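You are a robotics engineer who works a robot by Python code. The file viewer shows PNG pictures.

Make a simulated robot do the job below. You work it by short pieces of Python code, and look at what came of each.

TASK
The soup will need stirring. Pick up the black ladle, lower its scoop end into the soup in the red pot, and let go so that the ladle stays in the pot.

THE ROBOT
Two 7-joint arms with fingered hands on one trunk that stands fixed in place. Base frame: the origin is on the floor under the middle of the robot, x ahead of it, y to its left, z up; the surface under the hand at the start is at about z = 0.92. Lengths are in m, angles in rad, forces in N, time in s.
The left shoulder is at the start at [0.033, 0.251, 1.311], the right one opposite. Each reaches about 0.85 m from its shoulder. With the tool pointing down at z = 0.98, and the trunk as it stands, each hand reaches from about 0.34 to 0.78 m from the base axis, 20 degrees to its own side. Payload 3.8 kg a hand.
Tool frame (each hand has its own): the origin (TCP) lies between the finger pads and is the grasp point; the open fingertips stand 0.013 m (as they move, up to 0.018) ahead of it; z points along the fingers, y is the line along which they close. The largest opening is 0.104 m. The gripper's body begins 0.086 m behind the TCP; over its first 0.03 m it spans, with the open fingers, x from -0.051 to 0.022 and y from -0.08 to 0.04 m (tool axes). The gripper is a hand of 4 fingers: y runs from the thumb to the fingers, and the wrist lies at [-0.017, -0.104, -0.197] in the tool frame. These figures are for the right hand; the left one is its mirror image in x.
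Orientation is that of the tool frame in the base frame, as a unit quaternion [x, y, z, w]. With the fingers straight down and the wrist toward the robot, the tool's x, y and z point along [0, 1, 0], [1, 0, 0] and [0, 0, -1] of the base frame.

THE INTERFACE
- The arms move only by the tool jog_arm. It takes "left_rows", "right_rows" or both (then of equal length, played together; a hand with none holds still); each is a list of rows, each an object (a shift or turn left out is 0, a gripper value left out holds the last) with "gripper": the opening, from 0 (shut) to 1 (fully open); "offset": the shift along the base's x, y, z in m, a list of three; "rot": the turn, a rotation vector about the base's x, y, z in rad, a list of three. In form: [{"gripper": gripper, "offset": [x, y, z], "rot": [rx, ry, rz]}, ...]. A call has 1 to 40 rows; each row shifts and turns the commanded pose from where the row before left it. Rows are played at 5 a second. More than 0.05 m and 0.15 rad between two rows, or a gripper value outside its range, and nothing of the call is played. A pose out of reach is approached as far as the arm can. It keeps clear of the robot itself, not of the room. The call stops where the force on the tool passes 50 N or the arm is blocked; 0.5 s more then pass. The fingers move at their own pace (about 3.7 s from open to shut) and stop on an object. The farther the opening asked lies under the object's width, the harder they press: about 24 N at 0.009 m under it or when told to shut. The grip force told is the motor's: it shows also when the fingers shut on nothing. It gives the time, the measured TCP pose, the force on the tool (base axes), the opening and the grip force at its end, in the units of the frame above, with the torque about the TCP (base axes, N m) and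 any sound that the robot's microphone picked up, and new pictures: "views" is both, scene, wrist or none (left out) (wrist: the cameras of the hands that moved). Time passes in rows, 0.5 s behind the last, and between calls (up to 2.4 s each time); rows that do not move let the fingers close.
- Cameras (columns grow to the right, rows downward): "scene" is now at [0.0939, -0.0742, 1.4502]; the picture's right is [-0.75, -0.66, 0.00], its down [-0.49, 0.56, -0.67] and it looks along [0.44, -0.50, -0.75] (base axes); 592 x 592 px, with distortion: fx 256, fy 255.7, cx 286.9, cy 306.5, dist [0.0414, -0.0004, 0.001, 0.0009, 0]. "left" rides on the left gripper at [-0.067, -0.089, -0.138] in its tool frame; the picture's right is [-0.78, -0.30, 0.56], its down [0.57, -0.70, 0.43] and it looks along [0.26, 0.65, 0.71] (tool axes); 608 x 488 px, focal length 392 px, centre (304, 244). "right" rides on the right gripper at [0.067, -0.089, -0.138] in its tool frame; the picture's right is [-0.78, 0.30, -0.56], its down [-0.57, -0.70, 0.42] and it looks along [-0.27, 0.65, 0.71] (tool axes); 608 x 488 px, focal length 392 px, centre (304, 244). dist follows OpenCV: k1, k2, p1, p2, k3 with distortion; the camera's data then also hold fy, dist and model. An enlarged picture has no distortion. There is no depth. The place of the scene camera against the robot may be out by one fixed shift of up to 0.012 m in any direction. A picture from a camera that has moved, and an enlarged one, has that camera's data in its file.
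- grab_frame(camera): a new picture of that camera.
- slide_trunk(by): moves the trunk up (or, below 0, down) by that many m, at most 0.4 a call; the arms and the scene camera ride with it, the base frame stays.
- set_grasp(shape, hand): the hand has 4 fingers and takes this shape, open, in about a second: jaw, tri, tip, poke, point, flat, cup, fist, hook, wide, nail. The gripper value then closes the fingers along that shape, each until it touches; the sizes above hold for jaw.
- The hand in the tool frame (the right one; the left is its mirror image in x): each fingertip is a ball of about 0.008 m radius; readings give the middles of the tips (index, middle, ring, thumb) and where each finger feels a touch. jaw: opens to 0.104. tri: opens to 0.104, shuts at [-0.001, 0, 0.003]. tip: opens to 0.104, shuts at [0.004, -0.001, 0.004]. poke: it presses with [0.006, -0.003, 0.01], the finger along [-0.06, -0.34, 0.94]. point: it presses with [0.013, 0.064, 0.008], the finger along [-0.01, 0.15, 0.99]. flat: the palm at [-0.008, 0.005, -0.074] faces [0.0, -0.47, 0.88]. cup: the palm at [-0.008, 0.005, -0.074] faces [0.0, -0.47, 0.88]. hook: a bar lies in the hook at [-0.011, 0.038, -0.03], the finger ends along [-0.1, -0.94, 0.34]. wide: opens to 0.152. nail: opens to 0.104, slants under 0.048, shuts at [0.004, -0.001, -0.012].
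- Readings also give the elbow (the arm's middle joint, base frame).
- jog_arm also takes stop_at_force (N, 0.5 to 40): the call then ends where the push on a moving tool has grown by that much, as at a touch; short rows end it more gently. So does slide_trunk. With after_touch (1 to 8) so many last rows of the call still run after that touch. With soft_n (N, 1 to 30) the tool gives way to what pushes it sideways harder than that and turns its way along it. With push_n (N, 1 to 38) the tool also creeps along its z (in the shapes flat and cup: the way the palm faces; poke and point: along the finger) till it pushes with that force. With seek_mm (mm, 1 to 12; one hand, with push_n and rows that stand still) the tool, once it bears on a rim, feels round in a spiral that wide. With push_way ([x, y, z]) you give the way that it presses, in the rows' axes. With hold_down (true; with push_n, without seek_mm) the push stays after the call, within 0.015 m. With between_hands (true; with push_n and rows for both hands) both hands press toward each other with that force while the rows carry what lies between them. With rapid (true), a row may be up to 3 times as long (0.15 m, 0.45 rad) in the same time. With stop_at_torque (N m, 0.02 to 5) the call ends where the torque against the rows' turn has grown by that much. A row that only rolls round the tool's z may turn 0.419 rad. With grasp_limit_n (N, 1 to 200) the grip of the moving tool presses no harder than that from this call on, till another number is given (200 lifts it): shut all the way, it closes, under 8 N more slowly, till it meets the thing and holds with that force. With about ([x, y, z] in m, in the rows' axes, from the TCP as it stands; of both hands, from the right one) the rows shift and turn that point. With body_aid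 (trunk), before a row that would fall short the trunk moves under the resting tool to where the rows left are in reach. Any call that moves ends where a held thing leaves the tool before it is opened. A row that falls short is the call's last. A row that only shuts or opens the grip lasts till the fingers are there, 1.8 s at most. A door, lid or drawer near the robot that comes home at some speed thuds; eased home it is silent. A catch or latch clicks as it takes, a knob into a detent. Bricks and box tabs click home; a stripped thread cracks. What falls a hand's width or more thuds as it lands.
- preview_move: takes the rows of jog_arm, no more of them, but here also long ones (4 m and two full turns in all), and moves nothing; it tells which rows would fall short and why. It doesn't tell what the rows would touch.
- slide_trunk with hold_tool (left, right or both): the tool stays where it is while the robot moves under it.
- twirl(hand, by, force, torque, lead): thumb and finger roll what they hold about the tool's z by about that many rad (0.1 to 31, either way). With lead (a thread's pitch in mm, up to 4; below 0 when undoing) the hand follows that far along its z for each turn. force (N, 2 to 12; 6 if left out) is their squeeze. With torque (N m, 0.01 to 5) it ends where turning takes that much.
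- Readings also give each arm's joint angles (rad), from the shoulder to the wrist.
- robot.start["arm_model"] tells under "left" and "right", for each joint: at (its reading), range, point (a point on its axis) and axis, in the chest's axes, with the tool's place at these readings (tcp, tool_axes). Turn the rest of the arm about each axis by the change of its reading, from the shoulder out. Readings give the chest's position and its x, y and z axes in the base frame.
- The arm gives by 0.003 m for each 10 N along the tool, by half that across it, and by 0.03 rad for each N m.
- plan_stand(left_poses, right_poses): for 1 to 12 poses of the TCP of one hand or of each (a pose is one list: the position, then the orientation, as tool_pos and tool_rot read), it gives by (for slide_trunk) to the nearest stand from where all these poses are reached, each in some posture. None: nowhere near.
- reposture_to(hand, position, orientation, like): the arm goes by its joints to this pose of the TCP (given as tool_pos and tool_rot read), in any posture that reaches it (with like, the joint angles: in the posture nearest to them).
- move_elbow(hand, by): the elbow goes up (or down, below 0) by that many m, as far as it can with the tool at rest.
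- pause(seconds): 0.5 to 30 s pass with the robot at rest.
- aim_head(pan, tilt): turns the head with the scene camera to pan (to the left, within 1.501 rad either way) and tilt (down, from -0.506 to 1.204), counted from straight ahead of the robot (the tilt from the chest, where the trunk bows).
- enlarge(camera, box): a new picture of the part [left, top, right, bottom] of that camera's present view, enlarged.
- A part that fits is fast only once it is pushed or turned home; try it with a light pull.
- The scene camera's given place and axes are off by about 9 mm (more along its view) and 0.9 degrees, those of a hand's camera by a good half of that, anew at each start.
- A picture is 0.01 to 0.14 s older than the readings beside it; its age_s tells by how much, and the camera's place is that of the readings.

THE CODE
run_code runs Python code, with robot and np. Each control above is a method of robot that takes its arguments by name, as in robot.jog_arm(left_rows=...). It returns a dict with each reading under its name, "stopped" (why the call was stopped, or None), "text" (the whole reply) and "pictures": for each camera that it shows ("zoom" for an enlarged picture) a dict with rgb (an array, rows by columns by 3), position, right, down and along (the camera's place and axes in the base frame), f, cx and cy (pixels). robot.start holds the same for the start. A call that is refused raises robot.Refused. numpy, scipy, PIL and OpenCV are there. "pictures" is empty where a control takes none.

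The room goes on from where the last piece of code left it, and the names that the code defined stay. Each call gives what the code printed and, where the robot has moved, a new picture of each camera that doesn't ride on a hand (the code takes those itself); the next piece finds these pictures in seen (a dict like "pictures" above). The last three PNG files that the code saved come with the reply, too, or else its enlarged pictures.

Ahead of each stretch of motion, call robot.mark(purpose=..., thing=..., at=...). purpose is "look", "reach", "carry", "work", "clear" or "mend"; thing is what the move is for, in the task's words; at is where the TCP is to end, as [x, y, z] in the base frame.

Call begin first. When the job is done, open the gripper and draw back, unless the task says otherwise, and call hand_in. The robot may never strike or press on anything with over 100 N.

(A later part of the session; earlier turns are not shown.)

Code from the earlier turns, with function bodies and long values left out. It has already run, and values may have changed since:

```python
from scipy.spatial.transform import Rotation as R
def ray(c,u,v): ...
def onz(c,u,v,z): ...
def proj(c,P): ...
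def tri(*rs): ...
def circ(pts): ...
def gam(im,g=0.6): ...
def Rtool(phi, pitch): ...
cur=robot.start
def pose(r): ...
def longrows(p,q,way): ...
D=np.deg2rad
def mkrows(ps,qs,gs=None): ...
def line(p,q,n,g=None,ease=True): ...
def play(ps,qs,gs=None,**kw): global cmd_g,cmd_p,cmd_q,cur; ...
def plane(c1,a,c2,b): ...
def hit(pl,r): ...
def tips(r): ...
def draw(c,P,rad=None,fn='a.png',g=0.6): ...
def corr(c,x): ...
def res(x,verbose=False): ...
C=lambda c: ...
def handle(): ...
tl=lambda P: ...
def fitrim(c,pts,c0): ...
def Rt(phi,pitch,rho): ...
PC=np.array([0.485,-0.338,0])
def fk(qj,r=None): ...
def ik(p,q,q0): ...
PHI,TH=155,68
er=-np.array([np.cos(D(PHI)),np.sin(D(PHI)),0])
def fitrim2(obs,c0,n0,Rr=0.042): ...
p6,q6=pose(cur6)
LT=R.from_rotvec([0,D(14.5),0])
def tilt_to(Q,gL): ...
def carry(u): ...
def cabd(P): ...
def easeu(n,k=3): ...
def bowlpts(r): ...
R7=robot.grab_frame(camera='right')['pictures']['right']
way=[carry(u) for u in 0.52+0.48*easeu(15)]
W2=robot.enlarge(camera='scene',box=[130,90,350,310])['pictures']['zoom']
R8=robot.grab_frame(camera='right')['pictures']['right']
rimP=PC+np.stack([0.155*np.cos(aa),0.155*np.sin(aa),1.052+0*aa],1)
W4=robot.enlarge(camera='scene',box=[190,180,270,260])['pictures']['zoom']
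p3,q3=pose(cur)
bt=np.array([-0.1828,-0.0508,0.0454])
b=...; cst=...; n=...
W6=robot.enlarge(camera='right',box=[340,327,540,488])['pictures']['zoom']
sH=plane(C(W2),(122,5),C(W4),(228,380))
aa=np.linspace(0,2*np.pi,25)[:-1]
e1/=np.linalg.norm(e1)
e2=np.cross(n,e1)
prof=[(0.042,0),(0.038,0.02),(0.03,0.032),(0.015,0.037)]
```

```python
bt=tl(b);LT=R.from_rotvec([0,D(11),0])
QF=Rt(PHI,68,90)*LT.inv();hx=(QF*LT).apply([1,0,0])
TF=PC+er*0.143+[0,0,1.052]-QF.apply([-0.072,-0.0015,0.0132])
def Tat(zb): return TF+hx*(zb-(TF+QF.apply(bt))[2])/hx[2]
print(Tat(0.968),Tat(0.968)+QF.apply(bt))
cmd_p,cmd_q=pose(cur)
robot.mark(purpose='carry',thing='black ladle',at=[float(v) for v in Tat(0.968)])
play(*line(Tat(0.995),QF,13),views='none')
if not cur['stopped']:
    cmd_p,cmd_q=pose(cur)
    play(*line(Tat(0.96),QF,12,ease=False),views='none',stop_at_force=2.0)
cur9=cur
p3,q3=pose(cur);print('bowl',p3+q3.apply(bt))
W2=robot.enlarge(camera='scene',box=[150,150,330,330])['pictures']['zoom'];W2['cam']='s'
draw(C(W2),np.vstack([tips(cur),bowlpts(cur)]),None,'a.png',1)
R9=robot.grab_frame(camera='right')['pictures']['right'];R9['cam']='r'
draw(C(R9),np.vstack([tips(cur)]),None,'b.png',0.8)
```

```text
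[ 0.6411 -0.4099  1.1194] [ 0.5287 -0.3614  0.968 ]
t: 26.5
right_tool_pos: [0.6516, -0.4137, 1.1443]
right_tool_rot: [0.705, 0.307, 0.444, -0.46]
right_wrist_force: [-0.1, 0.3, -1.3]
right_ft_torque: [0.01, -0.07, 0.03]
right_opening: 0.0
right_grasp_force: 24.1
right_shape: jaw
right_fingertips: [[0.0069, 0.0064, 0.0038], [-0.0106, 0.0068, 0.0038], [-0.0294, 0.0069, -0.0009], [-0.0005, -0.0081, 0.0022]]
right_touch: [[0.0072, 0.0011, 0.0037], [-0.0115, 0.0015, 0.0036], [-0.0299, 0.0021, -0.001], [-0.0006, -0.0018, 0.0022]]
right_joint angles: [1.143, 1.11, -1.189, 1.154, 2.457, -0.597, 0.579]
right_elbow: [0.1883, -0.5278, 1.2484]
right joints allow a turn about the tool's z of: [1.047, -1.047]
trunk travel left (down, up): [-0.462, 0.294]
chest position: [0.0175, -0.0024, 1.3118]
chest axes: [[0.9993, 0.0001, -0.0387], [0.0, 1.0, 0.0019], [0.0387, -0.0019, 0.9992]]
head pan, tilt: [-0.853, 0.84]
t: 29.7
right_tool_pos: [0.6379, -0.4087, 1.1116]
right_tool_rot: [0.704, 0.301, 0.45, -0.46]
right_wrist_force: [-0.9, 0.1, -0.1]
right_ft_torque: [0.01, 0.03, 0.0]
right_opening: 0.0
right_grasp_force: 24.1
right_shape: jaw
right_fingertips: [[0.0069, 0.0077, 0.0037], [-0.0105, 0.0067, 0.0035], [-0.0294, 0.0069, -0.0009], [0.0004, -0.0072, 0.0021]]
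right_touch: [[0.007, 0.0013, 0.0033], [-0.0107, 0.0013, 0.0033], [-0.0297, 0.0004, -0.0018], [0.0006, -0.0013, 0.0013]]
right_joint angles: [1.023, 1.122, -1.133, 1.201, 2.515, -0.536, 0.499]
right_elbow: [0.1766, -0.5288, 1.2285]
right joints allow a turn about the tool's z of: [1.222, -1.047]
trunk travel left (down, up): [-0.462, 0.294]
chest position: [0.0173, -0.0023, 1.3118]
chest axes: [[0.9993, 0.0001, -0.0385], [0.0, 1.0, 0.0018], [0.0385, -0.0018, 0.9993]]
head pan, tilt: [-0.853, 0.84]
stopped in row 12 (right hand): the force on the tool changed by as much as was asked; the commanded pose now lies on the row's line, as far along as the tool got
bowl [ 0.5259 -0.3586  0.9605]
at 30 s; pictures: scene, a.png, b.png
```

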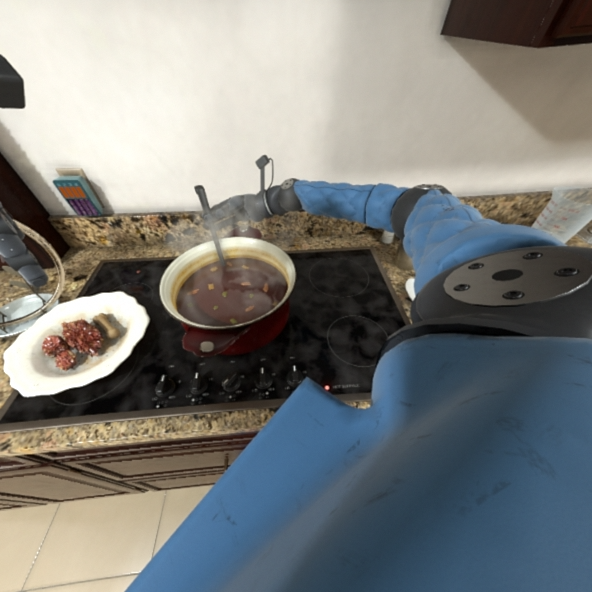

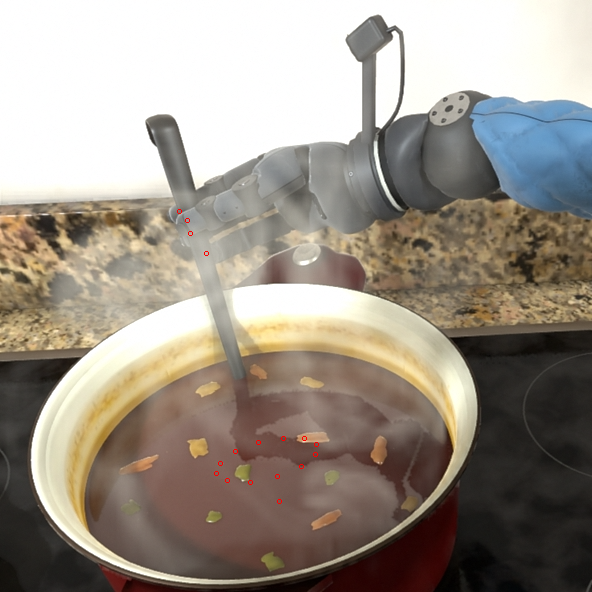

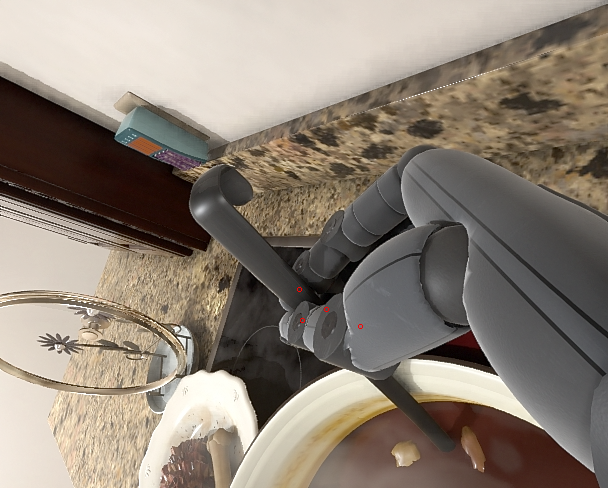

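```python
cmd_p,cmd_q=pose(cur)
TR=cmd_p+cmd_q.apply([0,0,-0.13])+np.array([-0.06,0,0.06]);print(TR)
robot.mark(purpose='clear',thing='black ladle',at=[float(v) for v in TR])
play([cmd_p,cmd_p+hx*0.002,cmd_p+hx*0.004,cmd_p+hx*0.006],[cmd_q]*4,[0.15,0.22,0.29,0.36],views='none')
W2=robot.enlarge(camera='scene',box=[170,170,290,290])['pictures']['zoom'];W2['cam']='s'
draw(C(W2),np.vstack([tips(cur)]),None,'a.png',1)
R10=robot.grab_frame(camera='right')['pictures']['right'];R10['cam']='r'
draw(C(R10),np.vstack([tips(cur)]),None,'b.png',0.7)
```

```text
[ 0.5315 -0.5281  1.194 ]
t: 31.8
right_tool_pos: [0.6404, -0.4102, 1.1191]
right_tool_rot: [0.704, 0.301, 0.45, -0.46]
right_wrist_force: [0.4, -0.1, 1.2]
right_ft_torque: [-0.02, 0.02, 0.04]
right_opening: 0.0367
right_grasp_force: 0.1
right_shape: jaw
right_fingertips: [[0.0092, 0.0259, 0.004], [-0.0107, 0.0257, 0.004], [-0.032, 0.0271, 0.0], [-0.0002, -0.0271, 0.0028]]
right_joint angles: [1.042, 1.119, -1.138, 1.194, 2.501, -0.545, 0.518]
right_elbow: [0.1784, -0.5307, 1.2296]
right joints allow a turn about the tool's z of: [1.222, -1.047]
trunk travel left (down, up): [-0.462, 0.294]
chest position: [0.0173, -0.0023, 1.3118]
chest axes: [[0.9993, 0.0001, -0.0385], [0.0, 1.0, 0.0018], [0.0385, -0.0018, 0.9993]]
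head pan, tilt: [-0.853, 0.84]
at 32 s; pictures: scene, a.png, b.png
```

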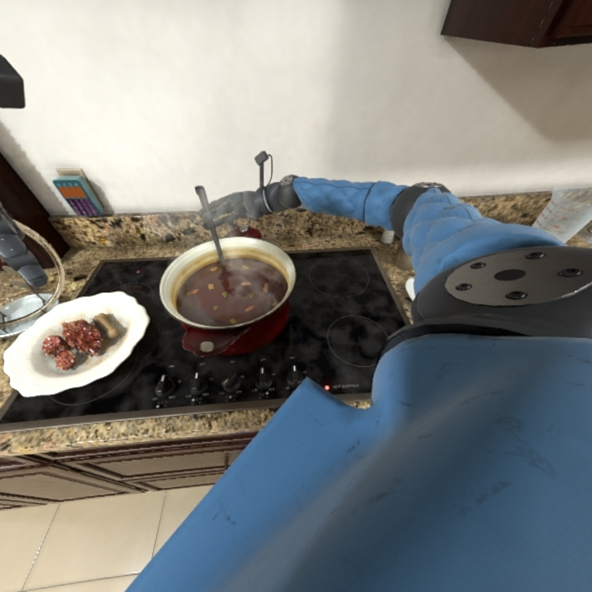

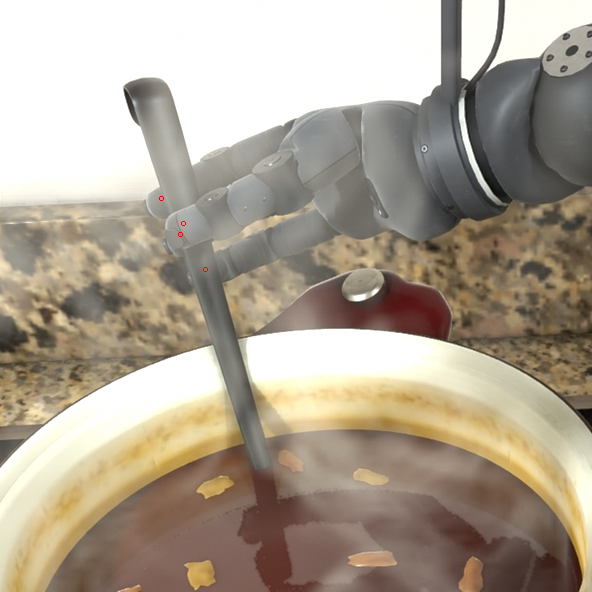

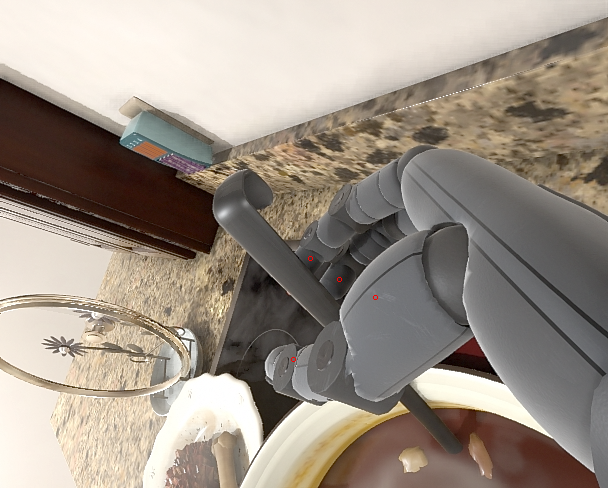

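```python
p3,q3=pose(cur)
sH=plane(C(W2),(157,115),C(W2),(261,465))
for uv in [(238,219),(300,285),(330,315),(409,397),(450,446)]:
    P=hit(sH,ray(C(R10),*uv));print(tl(P),P,np.linalg.norm((P-PC)[:2]))
W5=robot.enlarge(camera='right',box=[180,160,420,353])['pictures']['zoom'];W5['cam']='r'
draw(C(W5),tips(cur),0.008,'a.png')
cmd_p,cmd_q=pose(cur)
P0=cmd_p;P1=P0+cmd_q.apply([0.008,0.008,-0.075]);P2=np.array([0.525,-0.485,1.20])
ret=[(1-u)**2*P0+2*u*(1-u)*P1+u*u*P2 for u in easeu(12,4)]
for P in ret:
    w=P+cmd_q.apply([-0.017,-0.104,-0.197]);print(tl(P),w,round(cabd(w),3))
print(robot.preview_move(right_rows=mkrows(ret,[cmd_q]*12))['text'])
```

```text
[ 0.0531  0.0058 -0.0123] [ 0.6628 -0.4233  1.1674] 0.19721476081380623
[ 0.0129  0.0018 -0.0047] [ 0.6455 -0.4151  1.131 ] 0.178072413672141
[-0.0087  0.0004 -0.0007] [ 0.6368 -0.4111  1.1112] 0.16852942565188928
[-0.0762 -0.0053  0.0119] [ 0.6086 -0.3979  1.0497] 0.13738616143279841
[-0.1192 -0.0121  0.0202] [ 0.5881 -0.388   1.0116] 0.11461316574649062
[ 0.0005  0.0004 -0.0041] [ 0.475  -0.5541  1.1777] 0.391
[ 0.0014  0.0005 -0.0123] [ 0.4727 -0.5616  1.1799] 0.384
[ 0.0029 -0.0005 -0.0243] [ 0.4682 -0.5722  1.1837] 0.373
[ 0.0051 -0.0043 -0.0396] [ 0.4604 -0.5848  1.1898] 0.358
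[ 0.0076 -0.0109 -0.0544] [ 0.4506 -0.5956  1.1971] 0.342
[ 0.0103 -0.0204 -0.0684] [ 0.4388 -0.6048  1.2055] 0.325
[ 0.0132 -0.0326 -0.0819] [ 0.425  -0.6122  1.2151] 0.307
[ 0.0163 -0.0477 -0.0946] [ 0.4091 -0.618   1.2258] 0.288
[ 0.0197 -0.0655 -0.1068] [ 0.3912 -0.622   1.2376] 0.269
[ 0.0223 -0.0807 -0.1154] [ 0.3765 -0.624   1.2473] 0.253
[ 0.0242 -0.0917 -0.121 ] [ 0.366  -0.6247  1.2541] 0.243
[ 0.0251 -0.0975 -0.1238] [ 0.3606 -0.6249  1.2576] 0.237
every row is in reach
right fingertips at the last pose, as now bent (base frame): [[0.551, -0.491, 1.198], [0.543, -0.492, 1.18], [0.534, -0.496, 1.161], [0.503, -0.471, 1.209]]
at 32 s; pictures: scene, a.png
```

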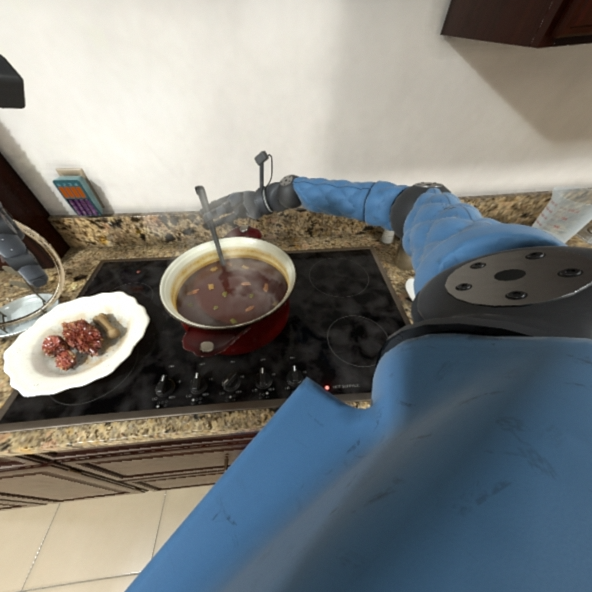

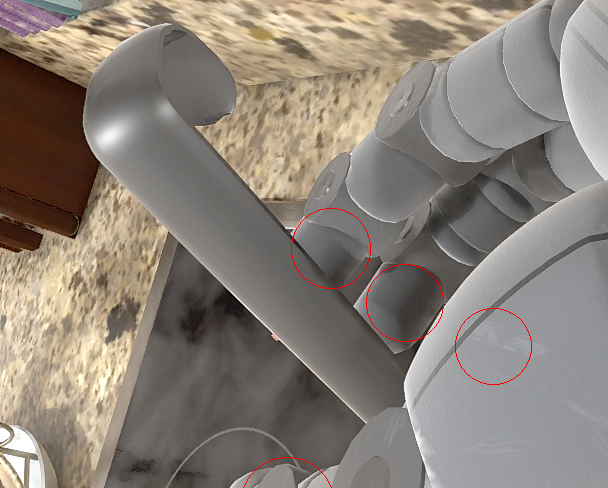

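```python
robot.mark(purpose='clear',thing='black ladle',at=[float(v) for v in P2])
play(ret,[cmd_q]*12,list(np.r_[0.36,0.36,np.linspace(0.42,1,10)]),views='none')
E1=robot.enlarge(camera='scene',box=[140,170,330,360])['pictures']['zoom'];E1['cam']='s'
draw(C(E1),np.vstack([rimP,[[0.6628,-0.4233,1.1674],[0.6086,-0.3979,1.0497]]]),None,'a.png',1)
E2=robot.grab_frame(camera='right')['pictures']['right'];E2['cam']='r'
draw(C(E2),np.array([[0.6628,-0.4233,1.1674],[0.6086,-0.3979,1.0497]]),None,'b.png',0.8)
```

```text
t: 34.7
right_tool_pos: [0.526, -0.4869, 1.1991]
right_tool_rot: [0.704, 0.301, 0.45, -0.46]
right_wrist_force: [-0.9, -0.9, 0.5]
right_ft_torque: [0.01, 0.0, -0.02]
right_opening: 0.0952
right_grasp_force: 0.0
right_shape: jaw
right_fingertips: [[0.0117, 0.0544, 0.0042], [-0.0109, 0.0595, 0.0039], [-0.035, 0.0587, 0.0003], [-0.0006, -0.0594, 0.0004]]
right_joint angles: [0.894, 1.557, -1.007, 1.487, 2.723, -0.649, 0.461]
right_elbow: [0.0668, -0.5747, 1.3064]
right joints allow a turn about the tool's z of: [1.571, 0.0]
trunk travel left (down, up): [-0.462, 0.294]
chest position: [0.0167, -0.0026, 1.3118]
chest axes: [[0.9993, 0.0001, -0.038], [0.0, 1.0, 0.002], [0.038, -0.002, 0.9993]]
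head pan, tilt: [-0.853, 0.84]
at 36 s; pictures: scene, a.png, b.png
```

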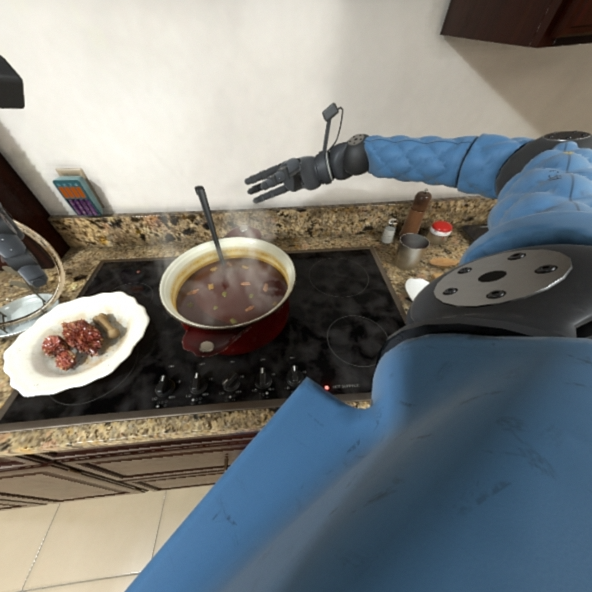

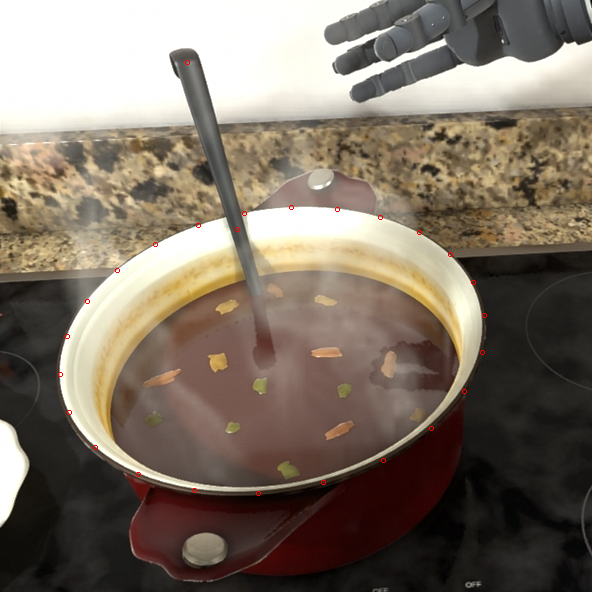

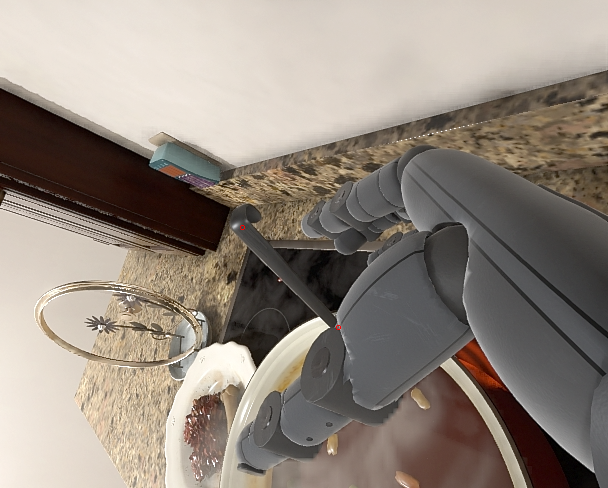

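Request:
hand_in()

```text
Handed in.
```

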